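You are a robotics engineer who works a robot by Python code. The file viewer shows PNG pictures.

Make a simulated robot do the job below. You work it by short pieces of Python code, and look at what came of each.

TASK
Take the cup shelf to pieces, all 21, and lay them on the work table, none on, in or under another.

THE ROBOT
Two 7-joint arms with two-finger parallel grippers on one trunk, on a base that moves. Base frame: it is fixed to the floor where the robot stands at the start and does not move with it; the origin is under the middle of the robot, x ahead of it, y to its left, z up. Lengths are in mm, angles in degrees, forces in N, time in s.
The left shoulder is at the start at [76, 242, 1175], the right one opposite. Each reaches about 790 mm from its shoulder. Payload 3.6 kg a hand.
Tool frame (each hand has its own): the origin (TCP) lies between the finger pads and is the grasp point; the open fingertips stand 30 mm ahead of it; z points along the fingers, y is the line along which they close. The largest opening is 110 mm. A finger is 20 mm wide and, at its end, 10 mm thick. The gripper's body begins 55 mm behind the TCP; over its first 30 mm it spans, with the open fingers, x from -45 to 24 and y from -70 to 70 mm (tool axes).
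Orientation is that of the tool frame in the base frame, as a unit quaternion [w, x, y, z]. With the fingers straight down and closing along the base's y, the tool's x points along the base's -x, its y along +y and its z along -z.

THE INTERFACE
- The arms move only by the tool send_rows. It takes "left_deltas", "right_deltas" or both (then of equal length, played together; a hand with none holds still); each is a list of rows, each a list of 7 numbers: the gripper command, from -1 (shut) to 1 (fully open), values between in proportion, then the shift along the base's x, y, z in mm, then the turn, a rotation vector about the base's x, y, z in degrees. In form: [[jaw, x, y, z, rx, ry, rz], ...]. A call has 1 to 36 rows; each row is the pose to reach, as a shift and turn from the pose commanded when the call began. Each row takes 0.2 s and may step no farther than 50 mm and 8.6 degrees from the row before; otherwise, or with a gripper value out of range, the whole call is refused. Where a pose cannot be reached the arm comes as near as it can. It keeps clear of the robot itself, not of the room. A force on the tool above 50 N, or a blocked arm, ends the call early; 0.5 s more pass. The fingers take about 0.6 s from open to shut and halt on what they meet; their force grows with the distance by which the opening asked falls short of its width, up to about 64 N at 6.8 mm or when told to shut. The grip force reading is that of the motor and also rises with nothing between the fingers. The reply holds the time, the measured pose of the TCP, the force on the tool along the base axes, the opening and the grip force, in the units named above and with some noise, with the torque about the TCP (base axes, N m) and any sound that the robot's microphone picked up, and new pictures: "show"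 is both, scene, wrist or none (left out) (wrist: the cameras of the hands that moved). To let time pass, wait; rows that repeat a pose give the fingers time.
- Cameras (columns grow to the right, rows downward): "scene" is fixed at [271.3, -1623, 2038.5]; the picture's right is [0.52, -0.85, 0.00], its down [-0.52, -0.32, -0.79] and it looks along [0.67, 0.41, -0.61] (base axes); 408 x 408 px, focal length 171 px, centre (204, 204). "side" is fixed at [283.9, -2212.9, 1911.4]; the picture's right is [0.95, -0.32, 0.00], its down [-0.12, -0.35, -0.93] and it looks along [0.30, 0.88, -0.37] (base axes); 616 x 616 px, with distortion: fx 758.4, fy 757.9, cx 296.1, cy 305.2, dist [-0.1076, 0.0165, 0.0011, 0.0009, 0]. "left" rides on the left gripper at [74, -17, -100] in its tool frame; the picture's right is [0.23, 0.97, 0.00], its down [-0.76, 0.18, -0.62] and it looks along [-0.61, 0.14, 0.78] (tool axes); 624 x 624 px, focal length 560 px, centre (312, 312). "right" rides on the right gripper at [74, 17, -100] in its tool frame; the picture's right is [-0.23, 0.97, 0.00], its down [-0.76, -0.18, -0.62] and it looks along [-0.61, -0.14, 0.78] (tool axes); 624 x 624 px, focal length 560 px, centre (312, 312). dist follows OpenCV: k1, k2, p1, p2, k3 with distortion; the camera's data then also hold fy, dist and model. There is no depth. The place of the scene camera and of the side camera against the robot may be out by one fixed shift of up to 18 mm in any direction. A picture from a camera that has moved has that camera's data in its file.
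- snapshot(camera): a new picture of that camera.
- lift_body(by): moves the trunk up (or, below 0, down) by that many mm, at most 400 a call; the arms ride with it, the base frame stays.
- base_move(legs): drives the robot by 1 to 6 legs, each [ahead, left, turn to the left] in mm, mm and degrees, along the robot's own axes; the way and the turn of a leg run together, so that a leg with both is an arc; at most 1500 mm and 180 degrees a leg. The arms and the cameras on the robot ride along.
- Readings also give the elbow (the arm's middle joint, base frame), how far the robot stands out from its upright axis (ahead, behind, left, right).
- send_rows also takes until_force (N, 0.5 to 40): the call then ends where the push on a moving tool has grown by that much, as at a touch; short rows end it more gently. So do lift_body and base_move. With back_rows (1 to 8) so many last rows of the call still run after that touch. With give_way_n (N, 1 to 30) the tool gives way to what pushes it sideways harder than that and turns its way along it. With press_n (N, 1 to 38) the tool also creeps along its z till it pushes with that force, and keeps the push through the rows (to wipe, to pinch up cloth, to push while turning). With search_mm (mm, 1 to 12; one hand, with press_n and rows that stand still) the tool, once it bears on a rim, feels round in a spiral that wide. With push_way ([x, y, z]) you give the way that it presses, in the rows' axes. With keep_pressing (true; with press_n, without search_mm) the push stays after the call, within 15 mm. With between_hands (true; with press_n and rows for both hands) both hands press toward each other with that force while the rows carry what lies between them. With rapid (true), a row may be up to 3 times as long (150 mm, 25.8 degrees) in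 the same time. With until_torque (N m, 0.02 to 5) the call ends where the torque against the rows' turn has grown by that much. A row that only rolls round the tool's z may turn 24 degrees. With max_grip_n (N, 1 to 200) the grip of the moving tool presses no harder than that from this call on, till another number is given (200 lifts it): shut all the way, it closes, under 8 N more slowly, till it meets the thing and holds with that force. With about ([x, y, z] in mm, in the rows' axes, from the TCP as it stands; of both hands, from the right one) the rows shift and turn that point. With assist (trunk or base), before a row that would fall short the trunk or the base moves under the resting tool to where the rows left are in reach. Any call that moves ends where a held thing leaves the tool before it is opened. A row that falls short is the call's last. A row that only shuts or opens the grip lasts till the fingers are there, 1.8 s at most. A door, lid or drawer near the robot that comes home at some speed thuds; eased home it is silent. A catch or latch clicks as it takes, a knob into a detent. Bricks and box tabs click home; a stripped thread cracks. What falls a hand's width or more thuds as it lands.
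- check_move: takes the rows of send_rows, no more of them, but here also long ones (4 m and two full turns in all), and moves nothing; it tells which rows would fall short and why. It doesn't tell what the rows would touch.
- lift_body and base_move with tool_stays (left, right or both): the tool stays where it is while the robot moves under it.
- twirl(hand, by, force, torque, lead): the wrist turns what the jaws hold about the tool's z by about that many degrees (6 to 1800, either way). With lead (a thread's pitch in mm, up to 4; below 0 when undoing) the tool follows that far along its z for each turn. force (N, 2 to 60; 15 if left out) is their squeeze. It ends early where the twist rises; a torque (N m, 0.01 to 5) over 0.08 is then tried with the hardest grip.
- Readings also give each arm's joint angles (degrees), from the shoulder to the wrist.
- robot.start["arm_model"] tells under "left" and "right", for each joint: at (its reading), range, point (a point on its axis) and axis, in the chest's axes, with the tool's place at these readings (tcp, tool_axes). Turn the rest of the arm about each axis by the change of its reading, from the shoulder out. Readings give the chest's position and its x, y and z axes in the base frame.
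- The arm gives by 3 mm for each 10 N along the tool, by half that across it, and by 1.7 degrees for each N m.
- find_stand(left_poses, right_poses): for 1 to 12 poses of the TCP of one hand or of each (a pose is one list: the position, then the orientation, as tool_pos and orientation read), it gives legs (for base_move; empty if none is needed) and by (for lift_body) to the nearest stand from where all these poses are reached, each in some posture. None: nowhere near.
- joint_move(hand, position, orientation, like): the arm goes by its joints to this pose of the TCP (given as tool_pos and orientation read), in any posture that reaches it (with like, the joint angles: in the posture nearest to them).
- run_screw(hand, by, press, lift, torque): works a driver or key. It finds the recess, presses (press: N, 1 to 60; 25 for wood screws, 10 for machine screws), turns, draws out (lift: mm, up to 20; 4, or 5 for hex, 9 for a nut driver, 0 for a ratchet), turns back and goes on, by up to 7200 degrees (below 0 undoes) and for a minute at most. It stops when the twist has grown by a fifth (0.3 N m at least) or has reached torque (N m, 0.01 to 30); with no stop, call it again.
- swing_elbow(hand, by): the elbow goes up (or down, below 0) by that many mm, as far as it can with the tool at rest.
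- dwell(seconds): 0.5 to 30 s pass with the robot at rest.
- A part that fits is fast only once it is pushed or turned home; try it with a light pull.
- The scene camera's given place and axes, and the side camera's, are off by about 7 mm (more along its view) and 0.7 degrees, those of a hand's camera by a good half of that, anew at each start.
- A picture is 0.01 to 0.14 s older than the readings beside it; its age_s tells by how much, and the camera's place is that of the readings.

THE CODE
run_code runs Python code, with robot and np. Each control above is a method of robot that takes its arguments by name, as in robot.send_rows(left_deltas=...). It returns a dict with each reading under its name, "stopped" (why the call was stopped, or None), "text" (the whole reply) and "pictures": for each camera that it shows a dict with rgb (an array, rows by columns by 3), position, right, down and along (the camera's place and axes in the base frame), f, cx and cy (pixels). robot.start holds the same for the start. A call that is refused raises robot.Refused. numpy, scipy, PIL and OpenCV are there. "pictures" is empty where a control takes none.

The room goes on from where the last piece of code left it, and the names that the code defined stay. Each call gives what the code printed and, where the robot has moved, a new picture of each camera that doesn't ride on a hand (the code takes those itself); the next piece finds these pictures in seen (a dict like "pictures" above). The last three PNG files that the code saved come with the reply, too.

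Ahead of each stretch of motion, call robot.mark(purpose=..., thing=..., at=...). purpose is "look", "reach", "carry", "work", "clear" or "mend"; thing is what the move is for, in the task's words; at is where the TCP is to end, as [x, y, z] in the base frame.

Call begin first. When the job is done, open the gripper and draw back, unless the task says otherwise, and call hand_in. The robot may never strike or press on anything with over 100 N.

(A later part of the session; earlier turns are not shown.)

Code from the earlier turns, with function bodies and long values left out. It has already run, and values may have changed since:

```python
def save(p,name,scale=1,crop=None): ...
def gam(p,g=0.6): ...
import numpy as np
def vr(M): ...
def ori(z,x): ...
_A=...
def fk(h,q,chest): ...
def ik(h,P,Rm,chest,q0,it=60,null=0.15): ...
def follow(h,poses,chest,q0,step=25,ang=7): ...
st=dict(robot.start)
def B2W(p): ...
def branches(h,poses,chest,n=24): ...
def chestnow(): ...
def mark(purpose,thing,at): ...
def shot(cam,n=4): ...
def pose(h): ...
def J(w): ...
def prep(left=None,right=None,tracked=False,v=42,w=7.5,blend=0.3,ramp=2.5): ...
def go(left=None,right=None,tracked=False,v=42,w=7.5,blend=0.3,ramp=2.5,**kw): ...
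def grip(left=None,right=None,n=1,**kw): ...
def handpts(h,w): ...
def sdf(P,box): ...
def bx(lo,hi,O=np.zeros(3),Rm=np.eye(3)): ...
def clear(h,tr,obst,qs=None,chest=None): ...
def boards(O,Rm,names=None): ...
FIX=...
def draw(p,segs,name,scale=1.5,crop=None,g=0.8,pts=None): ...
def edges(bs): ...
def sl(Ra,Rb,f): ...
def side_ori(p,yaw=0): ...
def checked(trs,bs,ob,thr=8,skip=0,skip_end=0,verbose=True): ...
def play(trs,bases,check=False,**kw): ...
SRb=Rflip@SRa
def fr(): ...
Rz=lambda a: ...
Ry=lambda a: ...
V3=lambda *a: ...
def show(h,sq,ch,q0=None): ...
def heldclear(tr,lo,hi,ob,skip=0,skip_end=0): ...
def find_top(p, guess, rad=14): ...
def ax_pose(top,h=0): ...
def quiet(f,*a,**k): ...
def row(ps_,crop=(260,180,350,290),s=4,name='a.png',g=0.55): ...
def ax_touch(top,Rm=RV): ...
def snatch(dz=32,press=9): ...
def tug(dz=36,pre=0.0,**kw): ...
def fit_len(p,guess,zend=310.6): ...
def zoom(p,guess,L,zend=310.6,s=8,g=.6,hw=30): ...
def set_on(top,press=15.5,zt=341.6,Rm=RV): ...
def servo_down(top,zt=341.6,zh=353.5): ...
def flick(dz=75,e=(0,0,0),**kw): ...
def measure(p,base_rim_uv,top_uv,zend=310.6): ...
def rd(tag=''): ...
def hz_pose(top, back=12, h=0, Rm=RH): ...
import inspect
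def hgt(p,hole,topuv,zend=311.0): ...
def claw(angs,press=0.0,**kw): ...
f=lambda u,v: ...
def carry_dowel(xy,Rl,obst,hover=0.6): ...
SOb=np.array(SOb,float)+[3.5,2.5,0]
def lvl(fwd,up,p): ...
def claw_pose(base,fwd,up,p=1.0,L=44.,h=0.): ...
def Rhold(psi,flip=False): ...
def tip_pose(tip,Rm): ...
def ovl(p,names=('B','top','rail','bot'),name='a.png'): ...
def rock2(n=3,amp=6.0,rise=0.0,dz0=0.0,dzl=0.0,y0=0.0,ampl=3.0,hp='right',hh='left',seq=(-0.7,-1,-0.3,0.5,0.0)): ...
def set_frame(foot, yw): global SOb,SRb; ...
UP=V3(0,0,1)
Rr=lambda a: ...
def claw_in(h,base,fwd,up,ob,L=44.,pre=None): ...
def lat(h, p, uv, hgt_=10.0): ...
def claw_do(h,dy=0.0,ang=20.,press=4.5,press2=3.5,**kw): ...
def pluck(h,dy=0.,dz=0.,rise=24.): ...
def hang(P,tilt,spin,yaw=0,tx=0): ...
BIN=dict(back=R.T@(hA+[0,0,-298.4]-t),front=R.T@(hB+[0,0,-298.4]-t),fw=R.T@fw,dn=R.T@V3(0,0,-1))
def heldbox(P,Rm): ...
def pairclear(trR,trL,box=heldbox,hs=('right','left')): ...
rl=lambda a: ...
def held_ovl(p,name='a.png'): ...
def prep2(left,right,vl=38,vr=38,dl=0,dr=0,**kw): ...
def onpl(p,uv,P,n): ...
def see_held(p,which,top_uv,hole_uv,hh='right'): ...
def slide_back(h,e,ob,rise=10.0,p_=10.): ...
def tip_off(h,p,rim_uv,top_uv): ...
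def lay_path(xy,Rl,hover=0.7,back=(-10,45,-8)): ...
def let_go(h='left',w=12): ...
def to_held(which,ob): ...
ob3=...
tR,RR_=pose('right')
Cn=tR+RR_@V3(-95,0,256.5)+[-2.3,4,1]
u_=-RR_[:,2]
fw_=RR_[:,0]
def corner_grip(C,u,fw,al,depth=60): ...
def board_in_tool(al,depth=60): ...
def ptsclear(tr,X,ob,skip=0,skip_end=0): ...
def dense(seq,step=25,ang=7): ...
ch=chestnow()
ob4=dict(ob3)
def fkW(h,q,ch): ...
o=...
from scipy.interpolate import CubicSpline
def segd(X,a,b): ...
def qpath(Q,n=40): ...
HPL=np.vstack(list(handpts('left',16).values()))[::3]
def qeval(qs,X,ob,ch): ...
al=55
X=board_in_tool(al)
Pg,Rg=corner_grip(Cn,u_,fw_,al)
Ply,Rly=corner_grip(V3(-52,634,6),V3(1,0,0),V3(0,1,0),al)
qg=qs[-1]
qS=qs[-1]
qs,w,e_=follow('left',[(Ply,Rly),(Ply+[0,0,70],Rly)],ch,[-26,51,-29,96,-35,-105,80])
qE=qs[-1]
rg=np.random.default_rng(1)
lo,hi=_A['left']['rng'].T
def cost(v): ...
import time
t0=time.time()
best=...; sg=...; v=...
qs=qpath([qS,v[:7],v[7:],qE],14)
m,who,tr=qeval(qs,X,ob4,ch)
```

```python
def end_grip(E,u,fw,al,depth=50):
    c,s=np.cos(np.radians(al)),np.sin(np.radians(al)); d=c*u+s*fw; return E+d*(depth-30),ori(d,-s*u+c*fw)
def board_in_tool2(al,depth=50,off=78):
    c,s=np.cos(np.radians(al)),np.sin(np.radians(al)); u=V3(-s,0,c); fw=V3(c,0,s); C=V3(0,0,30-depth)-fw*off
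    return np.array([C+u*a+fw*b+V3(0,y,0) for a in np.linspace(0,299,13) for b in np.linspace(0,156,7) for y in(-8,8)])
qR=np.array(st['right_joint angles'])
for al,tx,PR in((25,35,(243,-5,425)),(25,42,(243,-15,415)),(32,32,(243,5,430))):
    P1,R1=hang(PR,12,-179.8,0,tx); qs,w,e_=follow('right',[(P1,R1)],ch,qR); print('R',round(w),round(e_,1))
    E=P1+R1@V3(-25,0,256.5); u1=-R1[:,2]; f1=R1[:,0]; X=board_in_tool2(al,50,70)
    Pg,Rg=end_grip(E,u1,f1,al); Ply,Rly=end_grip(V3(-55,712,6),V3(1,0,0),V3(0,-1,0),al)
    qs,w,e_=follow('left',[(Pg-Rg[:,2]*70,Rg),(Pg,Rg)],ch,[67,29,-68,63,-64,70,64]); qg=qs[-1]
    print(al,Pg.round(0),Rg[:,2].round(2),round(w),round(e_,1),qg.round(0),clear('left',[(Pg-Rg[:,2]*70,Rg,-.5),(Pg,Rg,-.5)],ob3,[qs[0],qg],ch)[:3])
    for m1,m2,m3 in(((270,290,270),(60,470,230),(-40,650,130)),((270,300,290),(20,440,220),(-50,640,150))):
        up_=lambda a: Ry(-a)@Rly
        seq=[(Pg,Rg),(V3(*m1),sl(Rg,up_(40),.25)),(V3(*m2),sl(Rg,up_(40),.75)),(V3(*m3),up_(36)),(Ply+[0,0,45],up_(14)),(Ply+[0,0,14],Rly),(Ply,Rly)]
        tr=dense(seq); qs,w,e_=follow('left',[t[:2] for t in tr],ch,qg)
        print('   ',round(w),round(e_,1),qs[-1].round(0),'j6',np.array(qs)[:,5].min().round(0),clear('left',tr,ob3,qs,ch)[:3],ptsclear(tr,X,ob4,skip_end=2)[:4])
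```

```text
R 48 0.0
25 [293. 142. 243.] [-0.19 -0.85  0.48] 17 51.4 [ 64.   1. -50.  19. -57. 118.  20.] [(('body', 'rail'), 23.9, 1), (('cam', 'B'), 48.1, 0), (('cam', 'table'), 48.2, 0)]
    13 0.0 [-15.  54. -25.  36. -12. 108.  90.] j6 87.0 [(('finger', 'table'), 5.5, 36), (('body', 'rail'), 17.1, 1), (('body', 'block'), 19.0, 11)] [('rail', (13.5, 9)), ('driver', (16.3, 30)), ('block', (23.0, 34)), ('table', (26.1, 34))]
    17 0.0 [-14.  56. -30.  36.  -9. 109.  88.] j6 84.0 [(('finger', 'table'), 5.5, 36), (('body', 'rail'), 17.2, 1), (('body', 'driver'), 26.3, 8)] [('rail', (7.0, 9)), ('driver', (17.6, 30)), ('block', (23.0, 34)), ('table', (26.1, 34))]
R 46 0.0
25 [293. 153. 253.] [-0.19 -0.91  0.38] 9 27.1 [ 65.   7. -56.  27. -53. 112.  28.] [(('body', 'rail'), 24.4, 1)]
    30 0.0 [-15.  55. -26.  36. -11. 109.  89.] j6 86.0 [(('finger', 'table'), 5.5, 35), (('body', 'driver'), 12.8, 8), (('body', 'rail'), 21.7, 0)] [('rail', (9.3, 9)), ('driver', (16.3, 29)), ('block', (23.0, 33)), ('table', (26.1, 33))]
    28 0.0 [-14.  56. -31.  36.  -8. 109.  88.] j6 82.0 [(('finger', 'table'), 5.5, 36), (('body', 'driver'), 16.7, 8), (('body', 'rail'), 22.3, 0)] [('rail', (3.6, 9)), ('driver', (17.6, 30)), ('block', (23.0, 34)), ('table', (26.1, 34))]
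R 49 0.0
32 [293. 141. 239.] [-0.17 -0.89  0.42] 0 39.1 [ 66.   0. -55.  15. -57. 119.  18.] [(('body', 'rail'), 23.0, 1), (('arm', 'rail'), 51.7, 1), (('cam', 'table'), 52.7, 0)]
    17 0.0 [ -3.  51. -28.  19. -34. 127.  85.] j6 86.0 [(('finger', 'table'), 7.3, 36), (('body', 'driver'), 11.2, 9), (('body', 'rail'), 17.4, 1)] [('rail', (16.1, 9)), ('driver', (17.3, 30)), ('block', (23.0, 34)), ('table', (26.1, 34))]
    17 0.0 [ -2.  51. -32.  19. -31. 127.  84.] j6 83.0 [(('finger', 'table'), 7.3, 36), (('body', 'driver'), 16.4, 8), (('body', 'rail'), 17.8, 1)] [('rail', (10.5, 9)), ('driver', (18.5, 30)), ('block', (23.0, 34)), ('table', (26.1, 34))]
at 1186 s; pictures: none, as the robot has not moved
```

```python
al=25; X=board_in_tool2(al,50,70)
for tx,PR in((40,(236,-10,470)),(40,(236,10,480))):
    P1,R1=hang(PR,12,-179.8,0,tx); qs,w,e_=follow('right',[(P1,R1)],ch,qR); print('R',round(w),round(e_,1))
    E=P1+R1@V3(-25,0,256.5); u1=-R1[:,2]; f1=R1[:,0]
    Pg,Rg=end_grip(E,u1,f1,al); Ply,Rly=end_grip(V3(-55,714,6),V3(1,0,0),V3(0,-1,0),al)
    qs,w,e_=follow('left',[(Pg-Rg[:,2]*66,Rg),(Pg,Rg)],ch,[67,29,-68,63,-64,70,64]); qg=qs[-1]
    print(al,Pg.round(0),Rg[:,2].round(2),round(w),round(e_,1),qs[0].round(0),qg.round(0),clear('left',[(Pg-Rg[:,2]*66,Rg,-.5),(Pg,Rg,-.5)],ob3,[qs[0],qg],ch)[:3])
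    for m1,m2,m3 in(((270,300,345),(50,500,270),(-50,665,150)),((265,320,350),(40,520,260),(-50,670,140))):
        up_=lambda a: Ry(-a)@Rly
        seq=[(Pg,Rg),(V3(*m1),sl(Rg,up_(42),.3)),(V3(*m2),sl(Rg,up_(42),.8)),(V3(*m3),up_(38)),(Ply+[0,0,45],up_(14)),(Ply+[0,0,14],Rly),(Ply,Rly)]
        tr=dense(seq); qs,w,e_=follow('left',[t[:2] for t in tr],ch,qg)
        print('   ',round(w),round(e_,1),qs[-1].round(0),'j6',np.array(qs)[:,5].min().round(0),np.array(qs)[:,5].max().round(0),clear('left',tr,ob3,qs,ch)[:3],ptsclear(tr,X,ob4,skip_end=2)[:4])
```

```text
R 48 0.0
25 [286. 153. 302.] [-0.19 -0.89  0.41] 29 0.0 [ 67.  14. -60.  31. -48. 116.  28.] [ 64.  14. -57.  46. -42.  96.  39.] [(('body', 'rail'), 17.3, 1), (('finger', 'rail'), 57.3, 1)]
    23 0.0 [-14.  54. -26.  35. -13. 109.  90.] j6 77.0 141.0 [(('finger', 'table'), 5.5, 38), (('body', 'driver'), 12.1, 9), (('body', 'rail'), 15.7, 0)] [('block', (25.0, 36)), ('table', (26.1, 36)), ('driver', (28.9, 32)), ('rail', (30.5, 8))]
    26 0.0 [-15.  54. -24.  35. -14. 109.  90.] j6 80.0 138.0 [(('body', 'driver'), 0.8, 9), (('finger', 'table'), 5.5, 37), (('arm', 'driver'), 7.9, 9)] [('block', (25.0, 35)), ('table', (26.1, 35)), ('driver', (28.6, 31)), ('A', (36.4, 35))]
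R 47 0.0
25 [286. 173. 312.] [-0.19 -0.89  0.41] 32 0.0 [ 67.  17. -59.  34. -48. 116.  29.] [ 64.  17. -57.  49. -41.  96.  41.] [(('body', 'rail'), 20.5, 1), (('finger', 'rail'), 53.2, 1)]
    23 0.0 [-14.  54. -26.  35. -13. 109.  90.] j6 77.0 141.0 [(('finger', 'table'), 5.5, 37), (('body', 'driver'), 12.1, 8), (('body', 'rail'), 20.9, 0)] [('block', (25.0, 35)), ('table', (26.1, 35)), ('driver', (28.9, 31)), ('rail', (30.5, 7))]
    26 0.0 [-15.  54. -24.  35. -14. 109.  90.] j6 80.0 138.0 [(('body', 'driver'), 0.8, 8), (('finger', 'table'), 5.5, 36), (('arm', 'driver'), 7.9, 8)] [('block', (25.0, 34)), ('table', (26.1, 34)), ('driver', (28.6, 30)), ('A', (36.4, 34))]
at 1186 s; pictures: none, as the robot has not moved
```

```python
P1,R1=hang((236,10,480),12,-179.8,0,40)
E=P1+R1@V3(-25,0,256.5); u1=-R1[:,2]; f1=R1[:,0]; Pg,Rg=end_grip(E,u1,f1,al); Ph=Pg-Rg[:,2]*68
t,Rt=let_go(); mark('reach','shelf',Pg)
wl=[(t+[0,0,9],Rt,J(17)),(t+[0,-4,55],Rt,J(22)),(t*.3+Ph*.7+[-8,25,5],sl(Rt,Rg,.6),J(36)),(Ph,Rg,J(38))]
trs,bs=prep2(wl,[(P1,R1)],vl=[12,35,40,30],vr=12)
pc=pairclear(trs['right'],trs['left']); print(pc,heldclear(trs['right'],(-95,-8,-42),(62,8,257),ob3))
if checked(trs,bs,{k:v for k,v in ob3.items() if k not in('table','dowels')},thr=8,skip=2) and pc[0]>8: play(trs,bs)
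pl=shot('left'); held_ovl(pl); fr()
```

```text
(16.0, 'finger', 18) [('rail', (66.7, 3))]
left 19 margin 32 err 0.0 [ 67.  17. -61.  34. -47. 116.  29.] [(('arm', 'driver'), 41.3, 10), (('finger', 'rail'), 49.9, 12), (('body', 'driver'), 51.9, 10)]
right 19 margin 46 err 0.0 [113.  43. -77.  93. -89.  88. 123.] []
  left [297.3 236.3 282.2] F [0.4 0.3 0. ] M [-0.02  0.01 -0.05] z [-0.18 -0.9   0.4 ] x [ 0.09 -0.42 -0.9 ] w 38.0
  right [236.6   7.9 479.5] F [-0.1  0.4 -5.1] M [-0.4   0.1  -0.01] z [ 0.21  0.62 -0.75] x [ 0.   -0.77 -0.64] w 15.8
at 1191 s; pictures: scene, side, a.png
```

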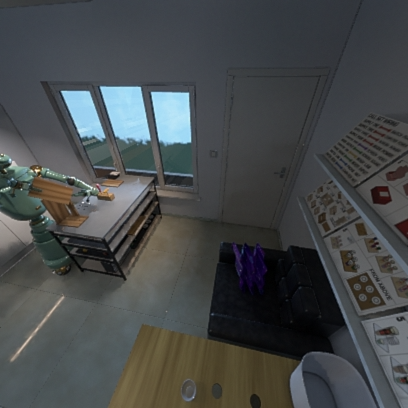

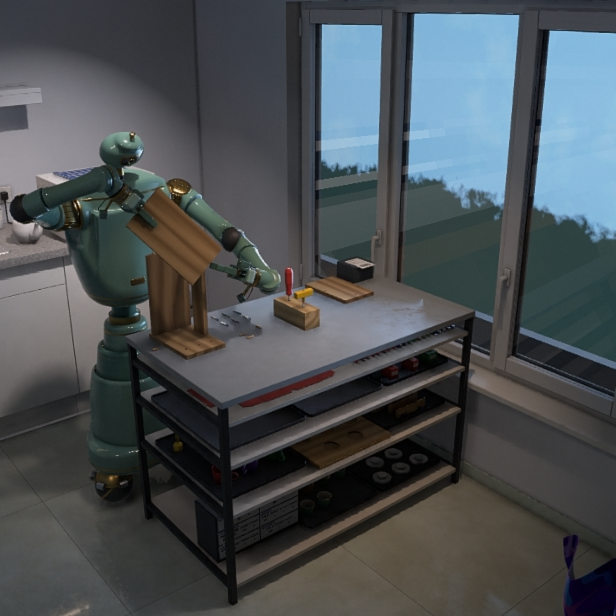

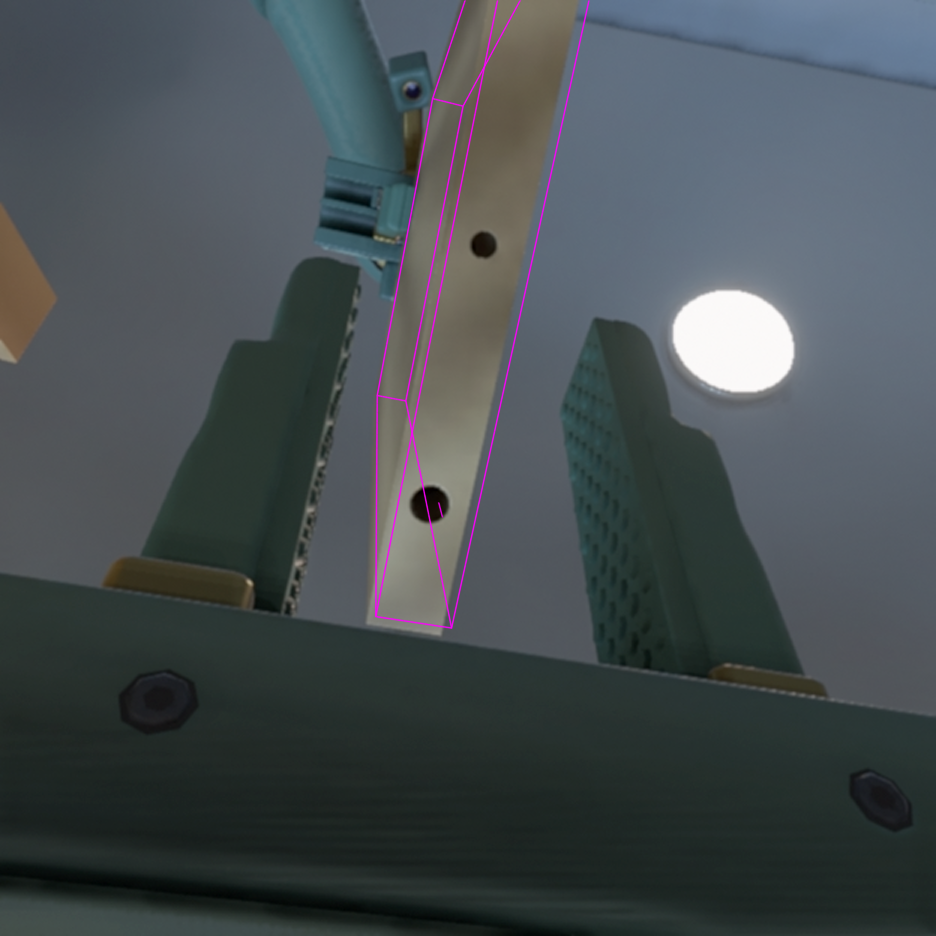

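```python
tR,RR_=pose('right'); n_=RR_[:,2]; b=tR+RR_@BIN['front']
hd=onpl(pl,f(429,504),b,n_); hs_=onpl(pl,f(484,244),b,n_); print((hd-b).round(1),np.linalg.norm(hd-hs_).round(1))
f1=RR_[:,0]; u1=-n_; E=(hd+f1*43.5+hs_-f1*8.3)/2
Pg,Rg=end_grip(E,u1,f1,al); mark('reach','shelf',Pg)
trs,bs=prep([(Pg-Rg[:,2]*35,Rg,J(34)),(Pg,Rg,J(26))],v=[20,18],ramp=1.5)
if checked(trs,bs,ob3,thr=8):
    play(trs,bs); grip(left=-1,n=1); fr()
    tL,RL=pose('left'); SIN=dict(u=RL.T@u1,f=RL.T@f1,E=RL.T@(E-tL)); print(SIN)
    pl=shot('left'); held_ovl(pl)
```

```text
[-1.8  0.8  0.1] 51.9
left 6 margin 34 err 0.0 [ 65.  18. -60.  49. -38.  97.  40.] [(('body', 'rail'), 20.7, 5), (('finger', 'rail'), 50.4, 2)]
  left [288.5 172.  310.6] F [-0.4 -0.4  0.5] M [0.02 0.03 0.05] z [-0.19 -0.89  0.41] x [ 0.09 -0.43 -0.9 ] w 15.9
  right [236.6   8.  479.4] F [-0.5 -0.  -5.8] M [-0.36  0.12 -0.04] z [ 0.21  0.63 -0.75] x [-0.   -0.77 -0.64] w 15.8
{'u': array([-0.42,  0.  ,  0.91]), 'f': array([0.91, 0.  , 0.42]), 'E': array([ -1.28,  -1.61, -19.86])}
at 1194 s; pictures: scene, side, a.png
```

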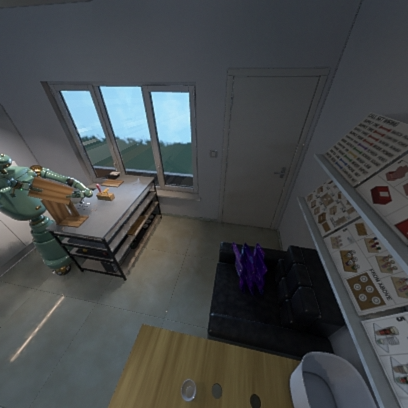

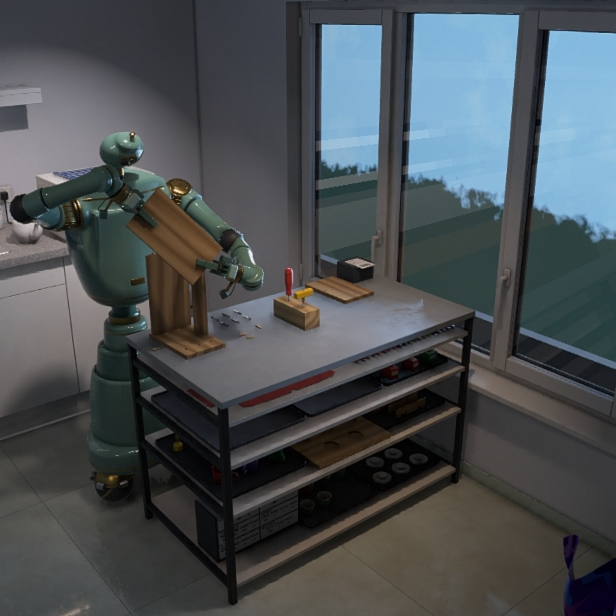

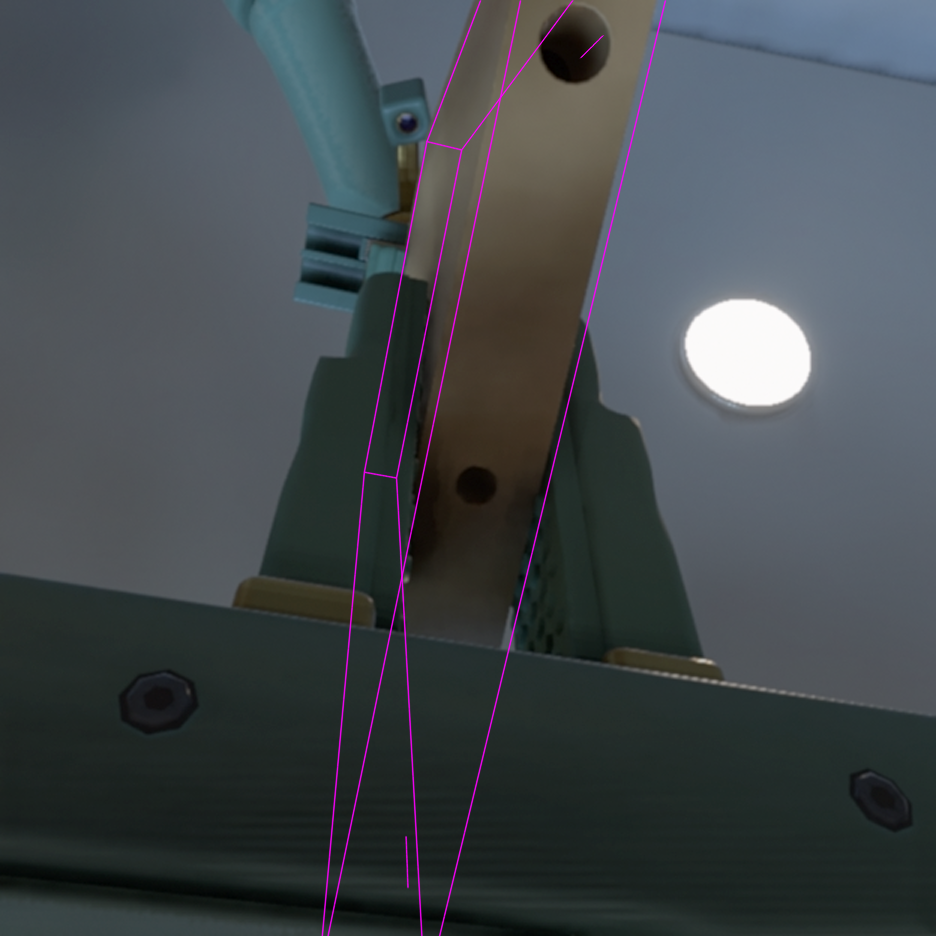

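```python
tR,RR_=pose('right'); mark('clear','shelf',tR-RR_[:,2]*90)
grip(right=J(34),n=1)
trs,bs=prep(right=[(tR-RR_[:,2]*45+[0,0,-1],RR_,J(36)),(tR-RR_[:,2]*92+[0,0,-1],RR_,J(36))],v=32,ramp=1.5)
if checked(trs,bs,ob3,thr=8): play(trs,bs)
fr(); p2=shot('left'); save(gam(p2,.7),'a.png',1.5)
tL,RL=pose('left')
up_=lambda a: Ry(-a)@Rly
Ply,Rly=end_grip(V3(-55,718,6),V3(1,0,0),V3(0,-1,0),al)
for m1,m2 in(((255,285,370),(50,490,290)),((240,280,385),(40,480,300))):
    wl=[(V3(*m1),sl(RL,up_(42),.3)),(V3(*m2),sl(RL,up_(42),.8)),(V3(-50,668,150),up_(38)),(Ply+[0,0,48],up_(14)),(Ply+[0,0,16],Rly)]
    trs,bs=prep(wl,v=[36,42,42,30,14],w=6,ramp=2)
    print(checked(trs,bs,ob3,thr=10),ptsclear(trs['left'],X,ob4)[:4])
```

```text
right 5 margin 47 err 0.0 [123.  47. -79.  86. -86. 100. 114.] []
  left [287.1 173.1 309.5] F [-0.1  0.4 -0.5] M [ 0.44 -0.18 -0.02] z [-0.19 -0.9   0.4 ] x [ 0.09 -0.42 -0.9 ] w 16.0
  right [218.  -48.4 548.8] F [ 0.1 -0.4 -0.2] M [ 0.02  0.02 -0.01] z [ 0.21  0.63 -0.75] x [-0.   -0.77 -0.64] w 35.9
left 26 margin 18 err 0.0 [-18.  60. -31.  42.  -3. 108.  88.] [(('finger', 'table'), 13.8, 25), (('body', 'rail'), 18.5, 0), (('body', 'driver'), 36.1, 6), (('cam', 'rail'), 39.2, 2)]
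True [('table', (14.7, 25)), ('rail', (21.2, 5)), ('block', (28.8, 23)), ('A', (30.0, 25))]
left 26 margin 15 err 0.0 [-17.  60. -32.  42.  -2. 108.  87.] [(('finger', 'table'), 13.8, 25), (('body', 'rail'), 17.0, 0), (('cam', 'rail'), 32.0, 2), (('finger', 'rail'), 42.9, 2)]
True [('rail', (10.5, 4)), ('table', (14.7, 25)), ('block', (28.8, 23)), ('A', (30.0, 25))]
at 1196 s; pictures: scene, side, a.png
```

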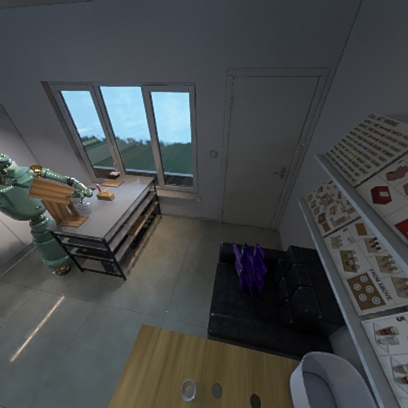

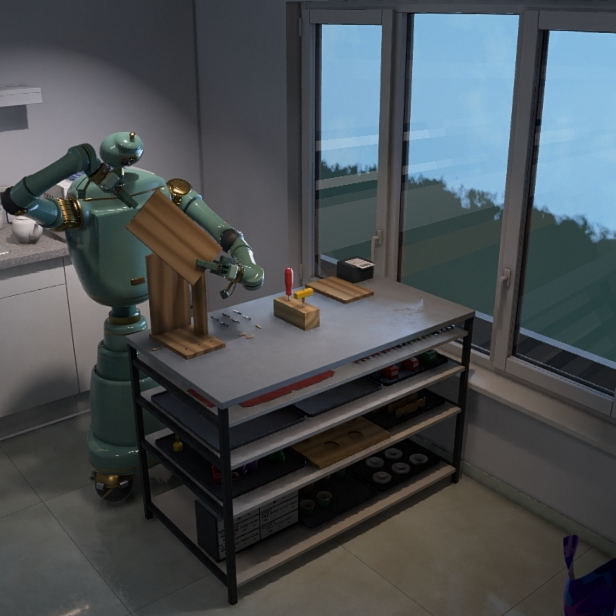

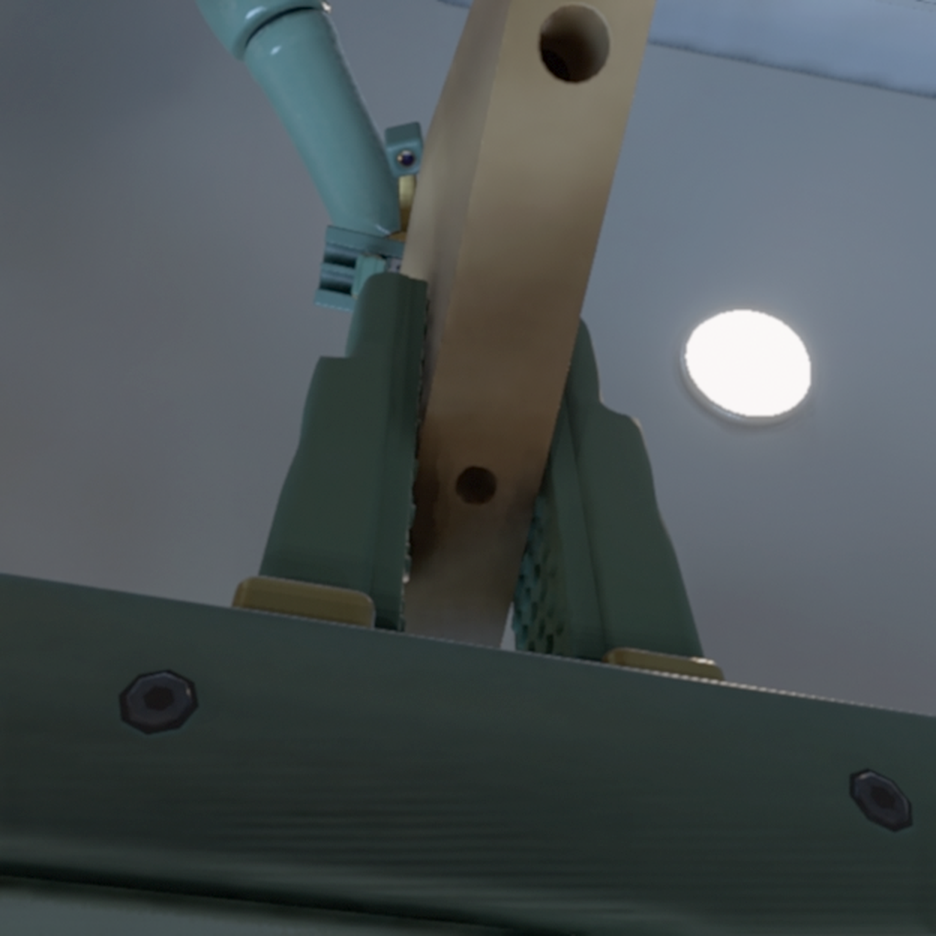

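```python
wl=[(V3(258,290,370),sl(RL,up_(42),.3)),(V3(52,490,290),sl(RL,up_(42),.8)),(V3(-50,668,150),up_(38)),(Ply+[0,0,50],up_(14)),(Ply+[0,0,20],Rly)]
fw=Rz(2.3)@V3(0,1,0); cb=boards(SOb,SRb)['bot'][0]; baseF=V3(cb[0],cb[1],311)-fw*51.5; baseB=baseF+fw*103.5; print(baseF,baseB)
Pc,Rc_=claw_pose(baseF,fw,UP,1.0,L=25); Ph=Pc-fw*14+[0,0,22]
tR,RR_=pose('right'); Rd=ori(fw,[0,0,-1])
def rollp(Ra,Rb,f_,roll):
    # turn Ra to Rb with a roll of about `roll` degrees round the tool's z
    return sl(Ra,Rb@Rz(-roll),f_)@Rz(roll*f_)
wr=[(tR*(1-k)+Ph*k+V3(0,-50,25)*np.sin(np.pi*k),rollp(RR_,Rc_,k,-180),J(36-16*k)) for k in(.25,.5,.75,1)]
trs,bs=prep2(wl,wr,vl=[36,42,42,30,14],vr=30,dr=2,w=6.8)
def ptspair(trL,X,trR,h='right'):
    from scipy.spatial import cKDTree as T
    H=np.vstack(list(handpts(h,30).values())); return min((round(float(T(a[0]+X@a[1].T).query(b[0]+H@b[1].T)[0].min()),1),i) for i,(a,b) in enumerate(zip(trL,trR)))
pp=ptspair(trs['left'],X,trs['right']); pc=ptsclear(trs['left'],X,ob4); print(pp,pc[:4])
mark('carry','shelf',Ply)
if checked(trs,bs,ob3,thr=8) and pp[0]>15 and pc[0][1][0]>12: play(trs,bs)
fr(); pl=shot('left'); save(gam(pl,.7),'a.png',1.5); pr=shot('right'); ovl(pr,('B','bot','rail'),'b.png')
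```

```text
[ 87.51  94.64 311.  ] [ 83.35 198.06 311.  ]
(22.9, 0) [('table', (18.7, 24)), ('rail', (25.0, 5)), ('block', (28.6, 22)), ('A', (30.3, 30))]
left 31 margin 18 err 0.0 [-18.  62. -34.  44.   0. 108.  86.] [(('finger', 'table'), 17.6, 24), (('body', 'rail'), 19.1, 0), (('body', 'driver'), 32.5, 6), (('arm', 'driver'), 37.4, 6)]
right 31 margin 17 err 0.0 [ 45.  50. -45. 127. -63.  43. -69.] [(('finger', 'bot'), 11.1, 30), (('body', 'bot'), 48.0, 30)]
  left [-38.2 711.4  26.2] F [ 0.6  0.1 -5.1] M [-0.02  0.69 -0.02] z [ 0.91 -0.41 -0.01] x [-0.41 -0.91 -0.  ] w 16.0
  right [ 87.7  74.1 341. ] F [ 0.5 -0.1 -0.7] M [0.03 0.04 0.01] z [-0.04  1.   -0.01] x [-0.    0.01  1.  ] w 20.8
at 1203 s; pictures: scene, side, a.png, b.png
```

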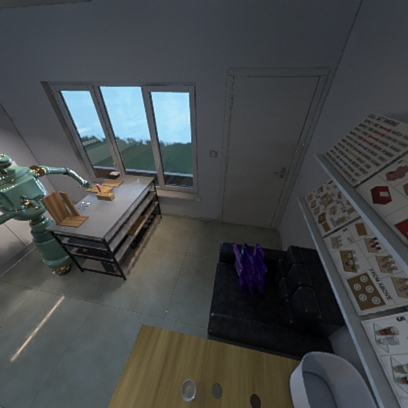

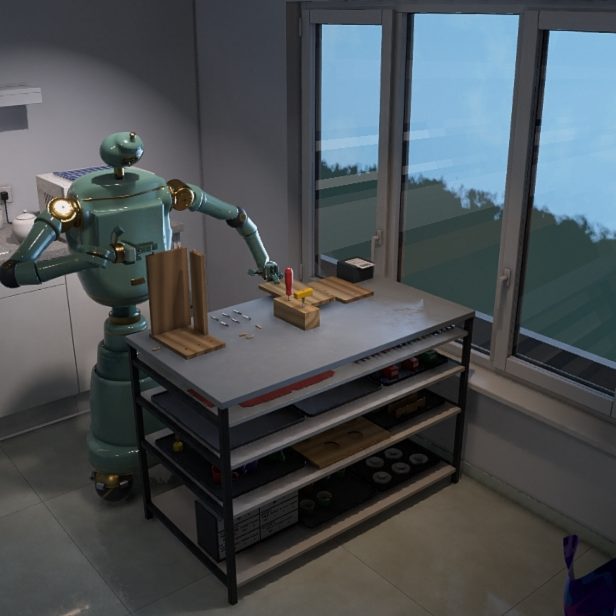

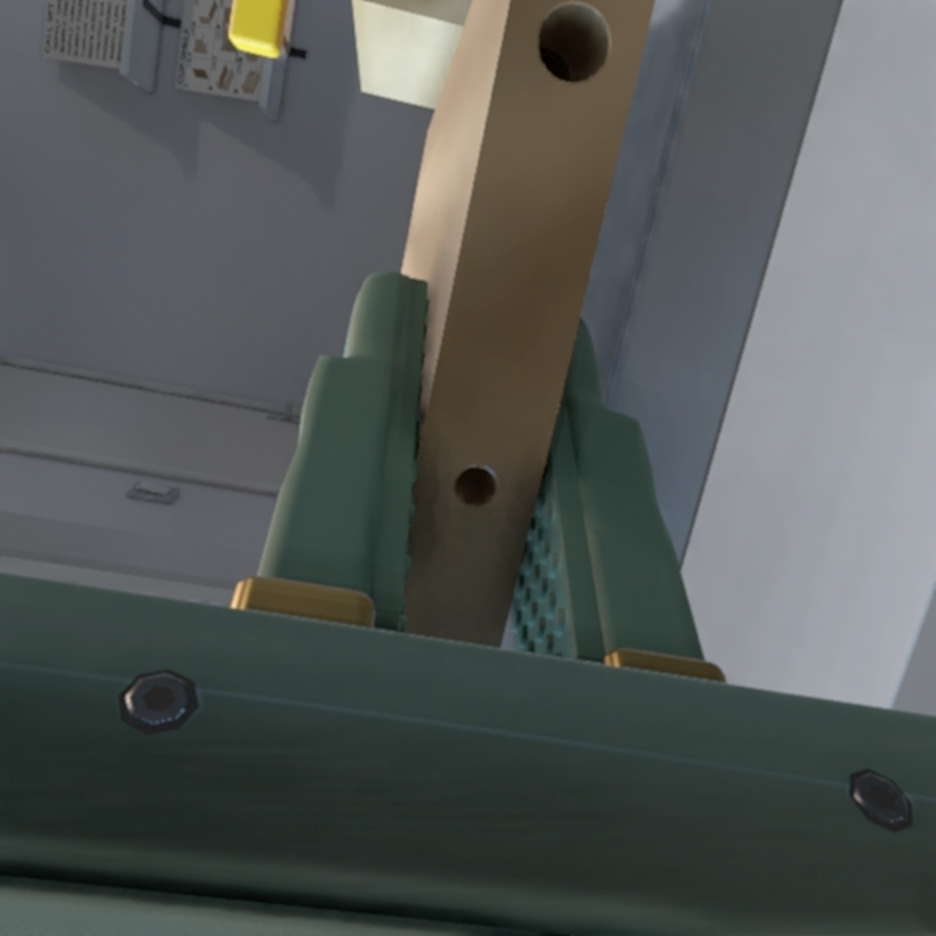

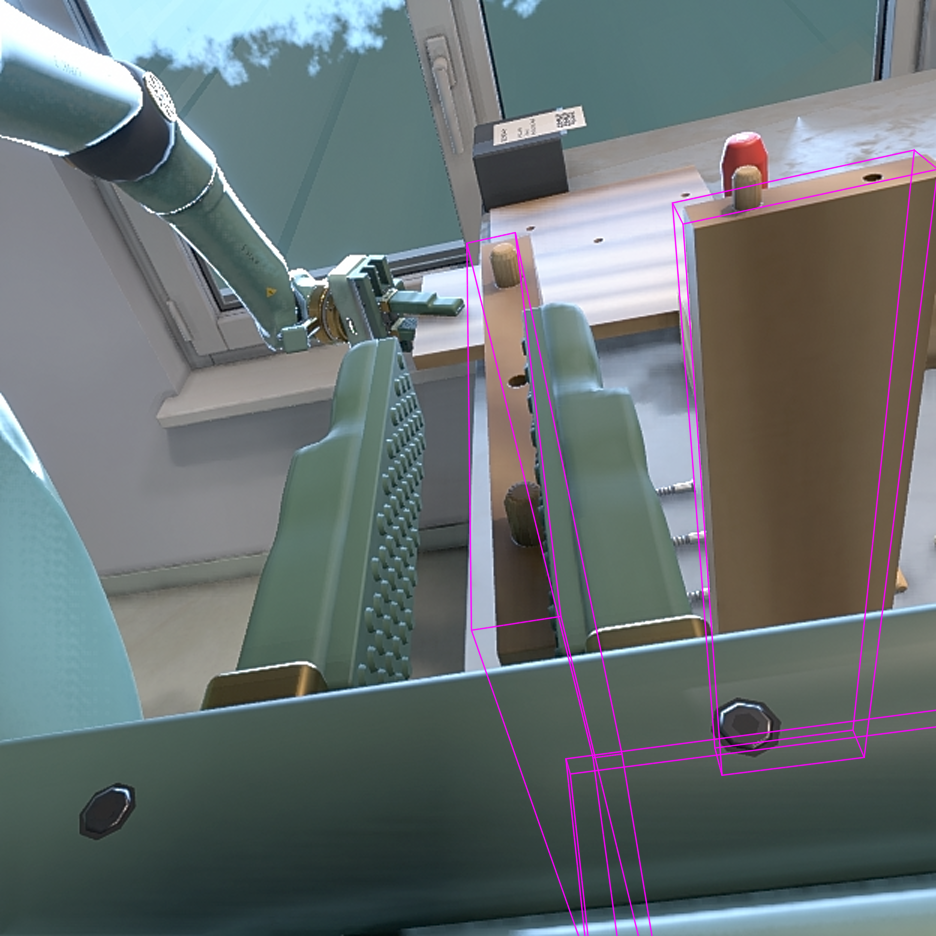

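```python
t,R=pose('left'); mark('carry','shelf',V3(t[0],t[1],6))
r=go([(t+[0,0,-10],R),(t+[0,0,-26],R)],v=[4,2.6],ramp=1,until_force=5.0); fr()
pl=shot('left'); draw(pl,edges([FIX['table']]),'a.png')
```

```text
STOP: stopped in row 9 (left hand): the force on the tool changed by as much as was asked; the commanded pose now lies on the row's line, as far along as the tool got
  left [-37.1 711.5   5.3] F [-0.7 -2.1  1.5] M [-0.11  0.46 -0.06] z [ 0.91 -0.41  0.01] x [-0.41 -0.91 -0.01] w 16.0
  right [ 87.7  73.1 341.3] F [-0.4 -0.5  0.6] M [0.   0.01 0.01] z [-0.04  1.   -0.01] x [-0.    0.01  1.  ] w 20.8
at 1206 s; pictures: scene, side, a.png
```

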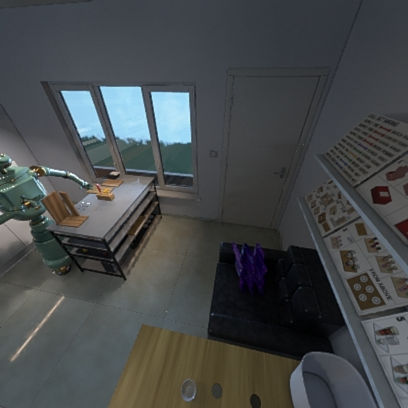

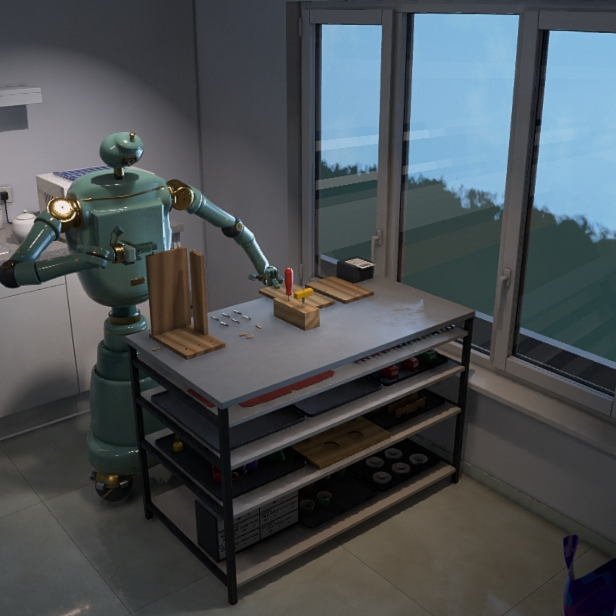

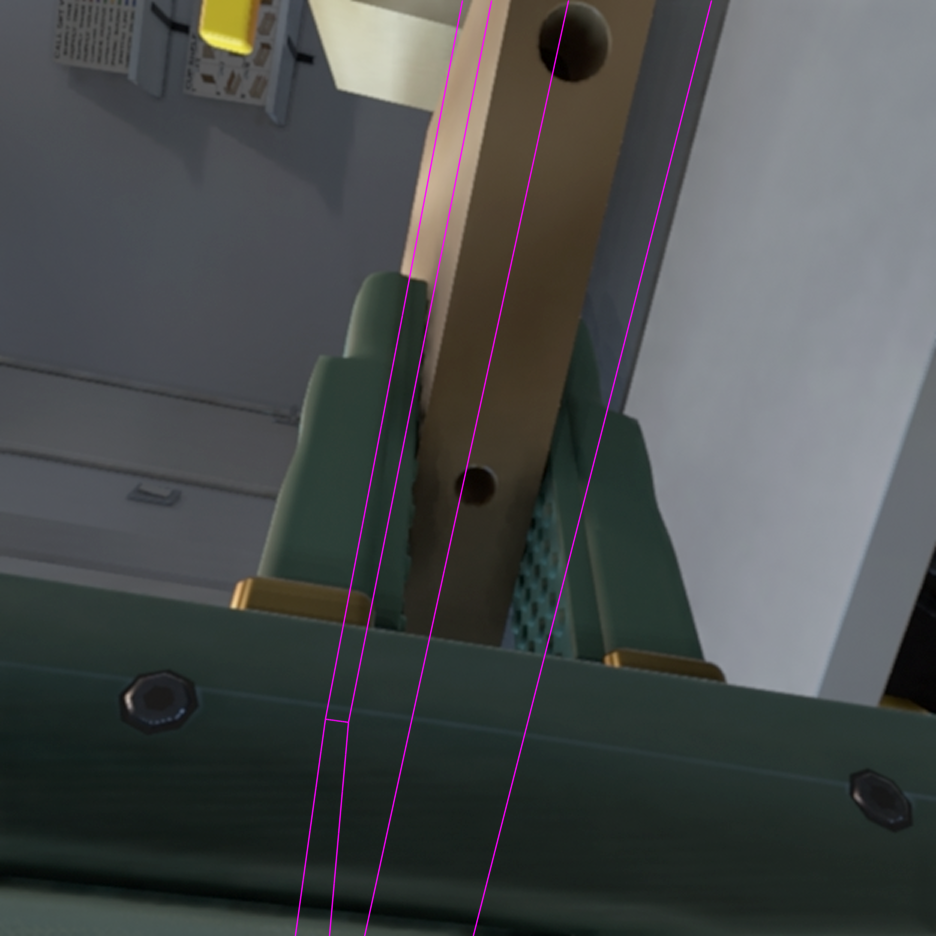

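```python
t,R=pose('left'); Eb=t+R@SIN['E']; ub=R@SIN['u']; fb=R@SIN['f']; cen=Eb+fb*8+ub*149.5; print(Eb,ub,cen)
S1=(cen,np.c_[ub,fb,np.cross(ub,fb)],V3(149.5,78,8))
ob5=dict(ob3); ob5['S1']=S1
for p_ in(60,75,88):
    Rp=lvl([1,0,0],UP,p_); tipc=lambda x,z=1.5: V3(x,710,z)-Rp@V3(0,0,30)+[0,0,10*np.cos(np.radians(p_))]
    Rm_=Rz(-45)@lvl([1,0,0],UP,40)@Rz(45)
    seq=[(t,R),(t-R[:,2]*62,R),(V3(-115,735,35),sl(R,Rp,.45)),(tipc(-82,4),Rp),(tipc(-60),Rp),(tipc(170),Rp),(tipc(150,60),Rp)]
    tr=dense(seq); qs,w,e_=follow('left',[x[:2] for x in tr],ch,st['left_joint angles']); qs=np.array(qs)
    print(p_,round(w),round(e_,1),len(qs)); print(qs[::4].round(0)); print(clear('left',[(a,b,J(60)) for a,b,c in tr],ob3,qs,ch)[:3])
```

```text
[-55.36 719.95   6.75] [1.   0.01 0.  ] [ 94.23 713.97   7.29]
60 0 679.4 35
[[  -3.   56.  -64.   24.    7.  125.   78.]
 [   6.   38.  -46.    2.  -58.  164.   53.]
 [  -5.   39.  -52.    2.  -74.  164.   36.]
 [ -16.   46.  -61.    2.  -77.  164.   46.]
 [ -21.   59.  -76.    2.  -81.  164.   69.]
 [   8.   76. -116.    3.  -95.  164.  108.]
 [  11.   64. -120.    2.  -82.  164.  114.]
 [  16.   52. -117.    2.  -79.  164.  117.]
 [  24.   46. -116.    2.  -81.  164.  121.]]
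[(('finger', 'table'), 2.2, 24), (('arm', 'table'), 46.4, 33), (('arm', 'A'), 47.8, 33)]
75 0 17.5 36
[[ -3.  56. -64.  24.   7. 125.  78.]
 [-31.  56. -17.  41.  -4. 104.  98.]
 [-52.  77. -32.  73.  45.  91.  98.]
 [-24.  95. -72.  93.  72.  83. 108.]
 [-13. 105. -76. 106.  91.  52. 131.]
 [  7. 109. -79. 108. 104.  10. 160.]
 [-18. 109. -47. 102. 137.  -4. 148.]
 [-46. 113. -14.  91. 142. -12. 156.]
 [-66. 119.  11.  73. 150. -24. 160.]]
[(('finger', 'table'), 2.2, 26), (('body', 'block'), 46.1, 32)]
88 0 87.2 37
[[ -3.  56. -64.  24.   7. 125.  78.]
 [-33.  57. -16.  44.  -1. 101.  98.]
 [-51.  82. -38.  78.  53.  90.  93.]
 [-22.  98. -74.  99.  80.  75. 105.]
 [-10. 107. -75. 109. 105.  40. 121.]
 [-19. 113. -57. 109. 138.   8. 131.]
 [-36. 116. -34. 100. 141. -13. 156.]
 [-52. 119. -11.  87. 145. -26. 165.]
 [-66. 125.  10.  68. 155. -40. 167.]
 [-55. 125.   1.  74. 153. -45. 172.]]
[(('finger', 'table'), 2.2, 27), (('body', 'block'), 41.8, 33)]
at 1206 s; pictures: none, as the robot has not moved
```

```python
def low_pose(x,y,Rp,w,z=1.0):
    C=np.array([Rp@V3(a,b,30) for a in(-10,10) for b in(-w/2-10,-w/2,w/2,w/2+10)]); c=Rp@V3(0,0,30)
    return V3(x-C[:,0].max(),y-c[1],z-C[:,2].min())
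q0=st['left_joint angles']; Pn=V3(85,250,350); Rn=side_ori(1,2.3); res=[]
for roll in(-90,0,90,180):
  for p_ in(30,45,65,90,110):
    for ym in(-25,-70):
        Rp=lvl([1,0,0],UP,p_)@Rz(roll); w_=60 if roll in(0,180) else 0
        if roll in(90,-90) and p_<40: continue
        if roll==180 and p_<60: continue
        Rm_=Rz(ym+12)@sl(R,Rp,.5) if ym<-30 else sl(R,Rp,.5)
        seq=[(t,R),(t-R[:,2]*62,R),(V3(-110,725,40),Rm_),(low_pose(-70,712,Rp,w_),Rp),(low_pose(178,712,Rp,w_),Rp),(low_pose(150,700,Rp,w_,70),Rp),(V3(80,480,280),sl(Rp,Rn,.5)),(Pn,Rn)]
        qs,w,e_=follow('left',seq[1:],ch,q0)
        tr=dense(seq); qs,w,e_=follow('left',[x[:2] for x in tr],ch,q0); qs=np.array(qs)
        res.append((e_>3,np.abs(np.diff(qs,axis=0)).max(1).sum(),roll,p_,ym,round(w),round(e_,1),qs[-1].round(0),Rp[:,0].round(1)))
for r_ in sorted(res,key=lambda x:x[:2])[:10]: print(r_)
```

```text
(np.True_, np.float64(357.0482896917225), 0, 90, -70, 0, np.float64(350.2), array([-34., 147.,   3., 130.,  45.,  79., 172.]), array([1., 0., 0.]))
(np.True_, np.float64(373.8789788386102), 90, 90, -70, 0, np.float64(147.6), array([-34., 147.,   3., 130.,  45.,  79., 172.]), array([ 0., -1.,  0.]))
(np.True_, np.float64(375.3511146609246), 90, 90, -25, 0, np.float64(147.6), array([-34., 147.,   3., 130.,  45.,  79., 172.]), array([ 0., -1.,  0.]))
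(np.True_, np.float64(380.21650328881367), 0, 30, -25, 0, np.float64(17.5), array([-34., 147.,   3., 130.,  45.,  79., 172.]), array([0.5, 0. , 0.9]))
(np.True_, np.float64(383.8979192467323), 90, 110, -70, 0, np.float64(258.9), array([-34., 147.,   3., 130.,  45.,  79., 172.]), array([ 0., -1., -0.]))
(np.True_, np.float64(385.2723039635007), 0, 110, -70, 0, np.float64(422.8), array([-34., 147.,   3., 130.,  45.,  79., 172.]), array([ 0.9,  0. , -0.3]))
(np.True_, np.float64(390.6433746828932), 90, 110, -25, 0, np.float64(258.9), array([-34., 147.,   3., 130.,  45.,  79., 172.]), array([ 0., -1., -0.]))
(np.True_, np.float64(396.72193567191556), 90, 65, -25, 0, np.float64(19.5), array([-34., 147.,   3., 130.,  45.,  79., 172.]), array([ 0., -1.,  0.]))
(np.True_, np.float64(400.55707649202867), 180, 110, -25, 0, np.float64(227.0), array([-34., 147.,   3., 130.,  45.,  79., 172.]), array([-0.9, -0. ,  0.3]))
(np.True_, np.float64(405.6780100170478), 180, 90, -25, 0, np.float64(92.9), array([-34., 147.,   3., 130.,  45.,  79., 172.]), array([-1., -0., -0.]))
at 1206 s; pictures: none, as the robot has not moved
```

```python
print(q0,B2W(np.array(st['left_elbow'])).round(0))
for yaw,p_,roll in((0,35,0),(0,42,90),(-30,45,90),(-30,35,0),(-45,45,45),(-20,60,60)):
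    Rp=Rz(yaw)@lvl([1,0,0],UP,p_)@Rz(roll); w_=0
    seq=[(t-R[:,2]*62,R),(low_pose(-85,720,sl(R,Rp,.7),w_),sl(R,Rp,.7)),(low_pose(-60,712,Rp,w_),Rp),(low_pose(60,712,Rp,w_),Rp),(low_pose(178,712,Rp,w_),Rp),(V3(100,640,70),Rz(-25)@Rp),(V3(70,450,130),side_ori(25,25)),(V3(80,330,280),side_ori(10,10)),(Pn,Rn)]
    print(yaw,p_,roll,Rp[:,0].round(1)); show('left',seq,ch,q0)
```

```text
[-1.3, 60.0, -67.6, 33.1, 13.0, 119.4, 77.4] [-227.  626.  246.]
0 35 0 [0.6 0.  0.8]
   [-94. 736.   5.] [ -4.  49. -48.   8. -15. 138.  79.] 6 13.9
   [-118.  720.   24.] [-13.  41. -61.   2. -70. 164.  61.] 0 445.9
   [-90. 712.  26.] [-15.  49. -71.   2. -77. 164.  88.] 0 526.1
   [ 30. 712.  26.] [  3.  41. -81.   2. -75. 164.  90.] 0 584.6
   [148. 712.  26.] [ 19.  26. -80.   2. -74. 164.  87.] 0 677.7
   [100. 640.  70.] [  28.   51. -110.    2.  -85.  164.   95.] 0 521.5
   [ 70. 450. 130.] [ 35.  91. -74. 112. -12.  40. 172.] 0 190.6
   [ 80. 330. 280.] [ 44.  86. -60. 127. -23.  43. 172.] 0 223.6
   [ 85. 250. 350.] [ 143.   56. -147.  133.   37.   54.  172.] 0 206.9
0 42 90 [ 0. -1.  0.]
   [-94. 736.   5.] [ -4.  49. -48.   8. -15. 138.  79.] 6 13.9
   [-117.  724.   25.] [  15.   23. -147.   11. -125.  164. -172.] 0 795.1
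   [-89. 712.  29.] [  55.  -23. -113.    2. -131.  164. -172.] 0 1509.9
   [ 31. 712.  29.] [ -66.  -23.  -83.    2.  -96.   11. -172.] 0 1555.5
   [149. 712.  29.] [  -4.  -23.   -3.    2.  -23.   75. -172.] 0 1611.2
   [100. 640.  70.] [ -35.  105.  -24.   97. -109.  -32.  -62.] 0 921.3
   [ 70. 450. 130.] [ -47.  118.  -13.  112. -116.  -54.   24.] 19 0.0
   [ 80. 330. 280.] [ -32.  126.   -5.  127. -117.  -58.   38.] 17 0.0
   [ 85. 250. 350.] [ -38.  130.   15.  130. -110.  -58.   42.] 14 0.0
-30 45 90 [-0.5 -0.9  0. ]
   [-94. 736.   5.] [ -4.  49. -48.   8. -15. 138.  79.] 6 13.9
   [-117.  732.   25.] [ -6.  48. -79.   2. -70. 164.   8.] 0 360.6
   [-89. 723.  29.] [ -2.  55. -91.   2. -79. 164.   2.] 0 433.2
   [ 31. 723.  29.] [ 16.  44. -97.   2. -79. 164.  12.] 0 480.6
   [149. 723.  29.] [ 33.  31. -97.   2. -81. 164.  29.] 0 548.7
   [100. 640.  70.] [  42.   47. -124.    2.  -91.  164.   10.] 0 409.4
   [ 70. 450. 130.] [ 46.  91. -85. 112. -12.  40. 172.] 0 148.1
   [ 80. 330. 280.] [ 52.  86. -68. 127. -22.  43. 172.] 0 220.5
   [ 85. 250. 350.] [ 143.   56. -147.  133.   37.   54.  172.] 0 206.9
-30 35 0 [ 0.5 -0.3  0.8]
   [-94. 736.   5.] [ -4.  49. -48.   8. -15. 138.  79.] 6 13.9
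   [-117.  730.   26.] [ -6.  46. -69.   2. -72. 164.  69.] 0 362.0
   [-91. 724.  26.] [ -1.  49. -80.   2. -78. 164.  96.] 0 381.1
   [ 29. 724.  26.] [ 18.  40. -87.   2. -78. 164. 105.] 0 442.6
   [147. 724.  26.] [ 37.  28. -87.   2. -79. 164. 124.] 0 518.0
   [100. 640.  70.] [  39.   45. -114.    2.  -88.  164.  104.] 0 369.6
   [ 70. 450. 130.] [  89.   92. -127.  112.  -14.   40.  172.] 0 202.6
   [ 80. 330. 280.] [ 79.  87. -96. 127. -19.  43. 172.] 0 212.0
   [ 85. 250. 350.] [ 143.   56. -147.  133.   37.   54.  172.] 0 206.9
-45 45 45 [-0.1 -0.9  0.5]
   [-94. 736.   5.] [ -4.  49. -48.   8. -15. 138.  79.] 6 13.9
   [-115.  734.   29.] [ -4.  50. -80.   2. -73. 164.  37.] 0 349.4
   [-85. 727.  32.] [  6.  54. -95.   2. -82. 164.  48.] 0 371.3
   [ 35. 727.  32.] [  24.   43. -100.    2.  -82.  164.   64.] 0 410.3
   [153. 727.  32.] [ 50.  31. -92.   2. -88. 164. 103.] 0 435.6
   [100. 640.  70.] [  47.   43. -123.    2.  -95.  164.   57.] 0 341.0
   [ 70. 450. 130.] [  70.   91. -109.  112.  -13.   40.  172.] 0 151.0
   [ 80. 330. 280.] [ 69.  87. -86. 127. -20.  43. 172.] 0 215.0
   [ 85. 250. 350.] [ 143.   56. -147.  133.   37.   54.  172.] 0 206.9
-20 60 60 [ 0.1 -1.   0.3]
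   [-94. 736.   5.] [ -4.  49. -48.   8. -15. 138.  79.] 6 13.9
   [-114.  727.   30.] [-13.  53. -83.   2. -74. 164.  20.] 0 464.4
   [-84. 717.  34.] [   1.   65. -108.    2.  -86.  164.   36.] 0 527.1
   [ 36. 717.  34.] [  16.   52. -114.    2.  -82.  164.   46.] 0 551.9
   [154. 717.  34.] [  29.   37. -111.    2.  -83.  164.   60.] 0 612.2
   [100. 640.  70.] [  46.   50. -138.    2.  -96.  164.   43.] 0 486.0
   [ 70. 450. 130.] [ 50.  91. -89. 112. -12.  40. 172.] 0 148.5
   [ 80. 330. 280.] [ 55.  86. -71. 127. -22.  43. 172.] 0 219.5
   [ 85. 250. 350.] [ 143.   56. -147.  133.   37.   54.  172.] 0 206.9
at 1206 s; pictures: none, as the robot has not moved
```

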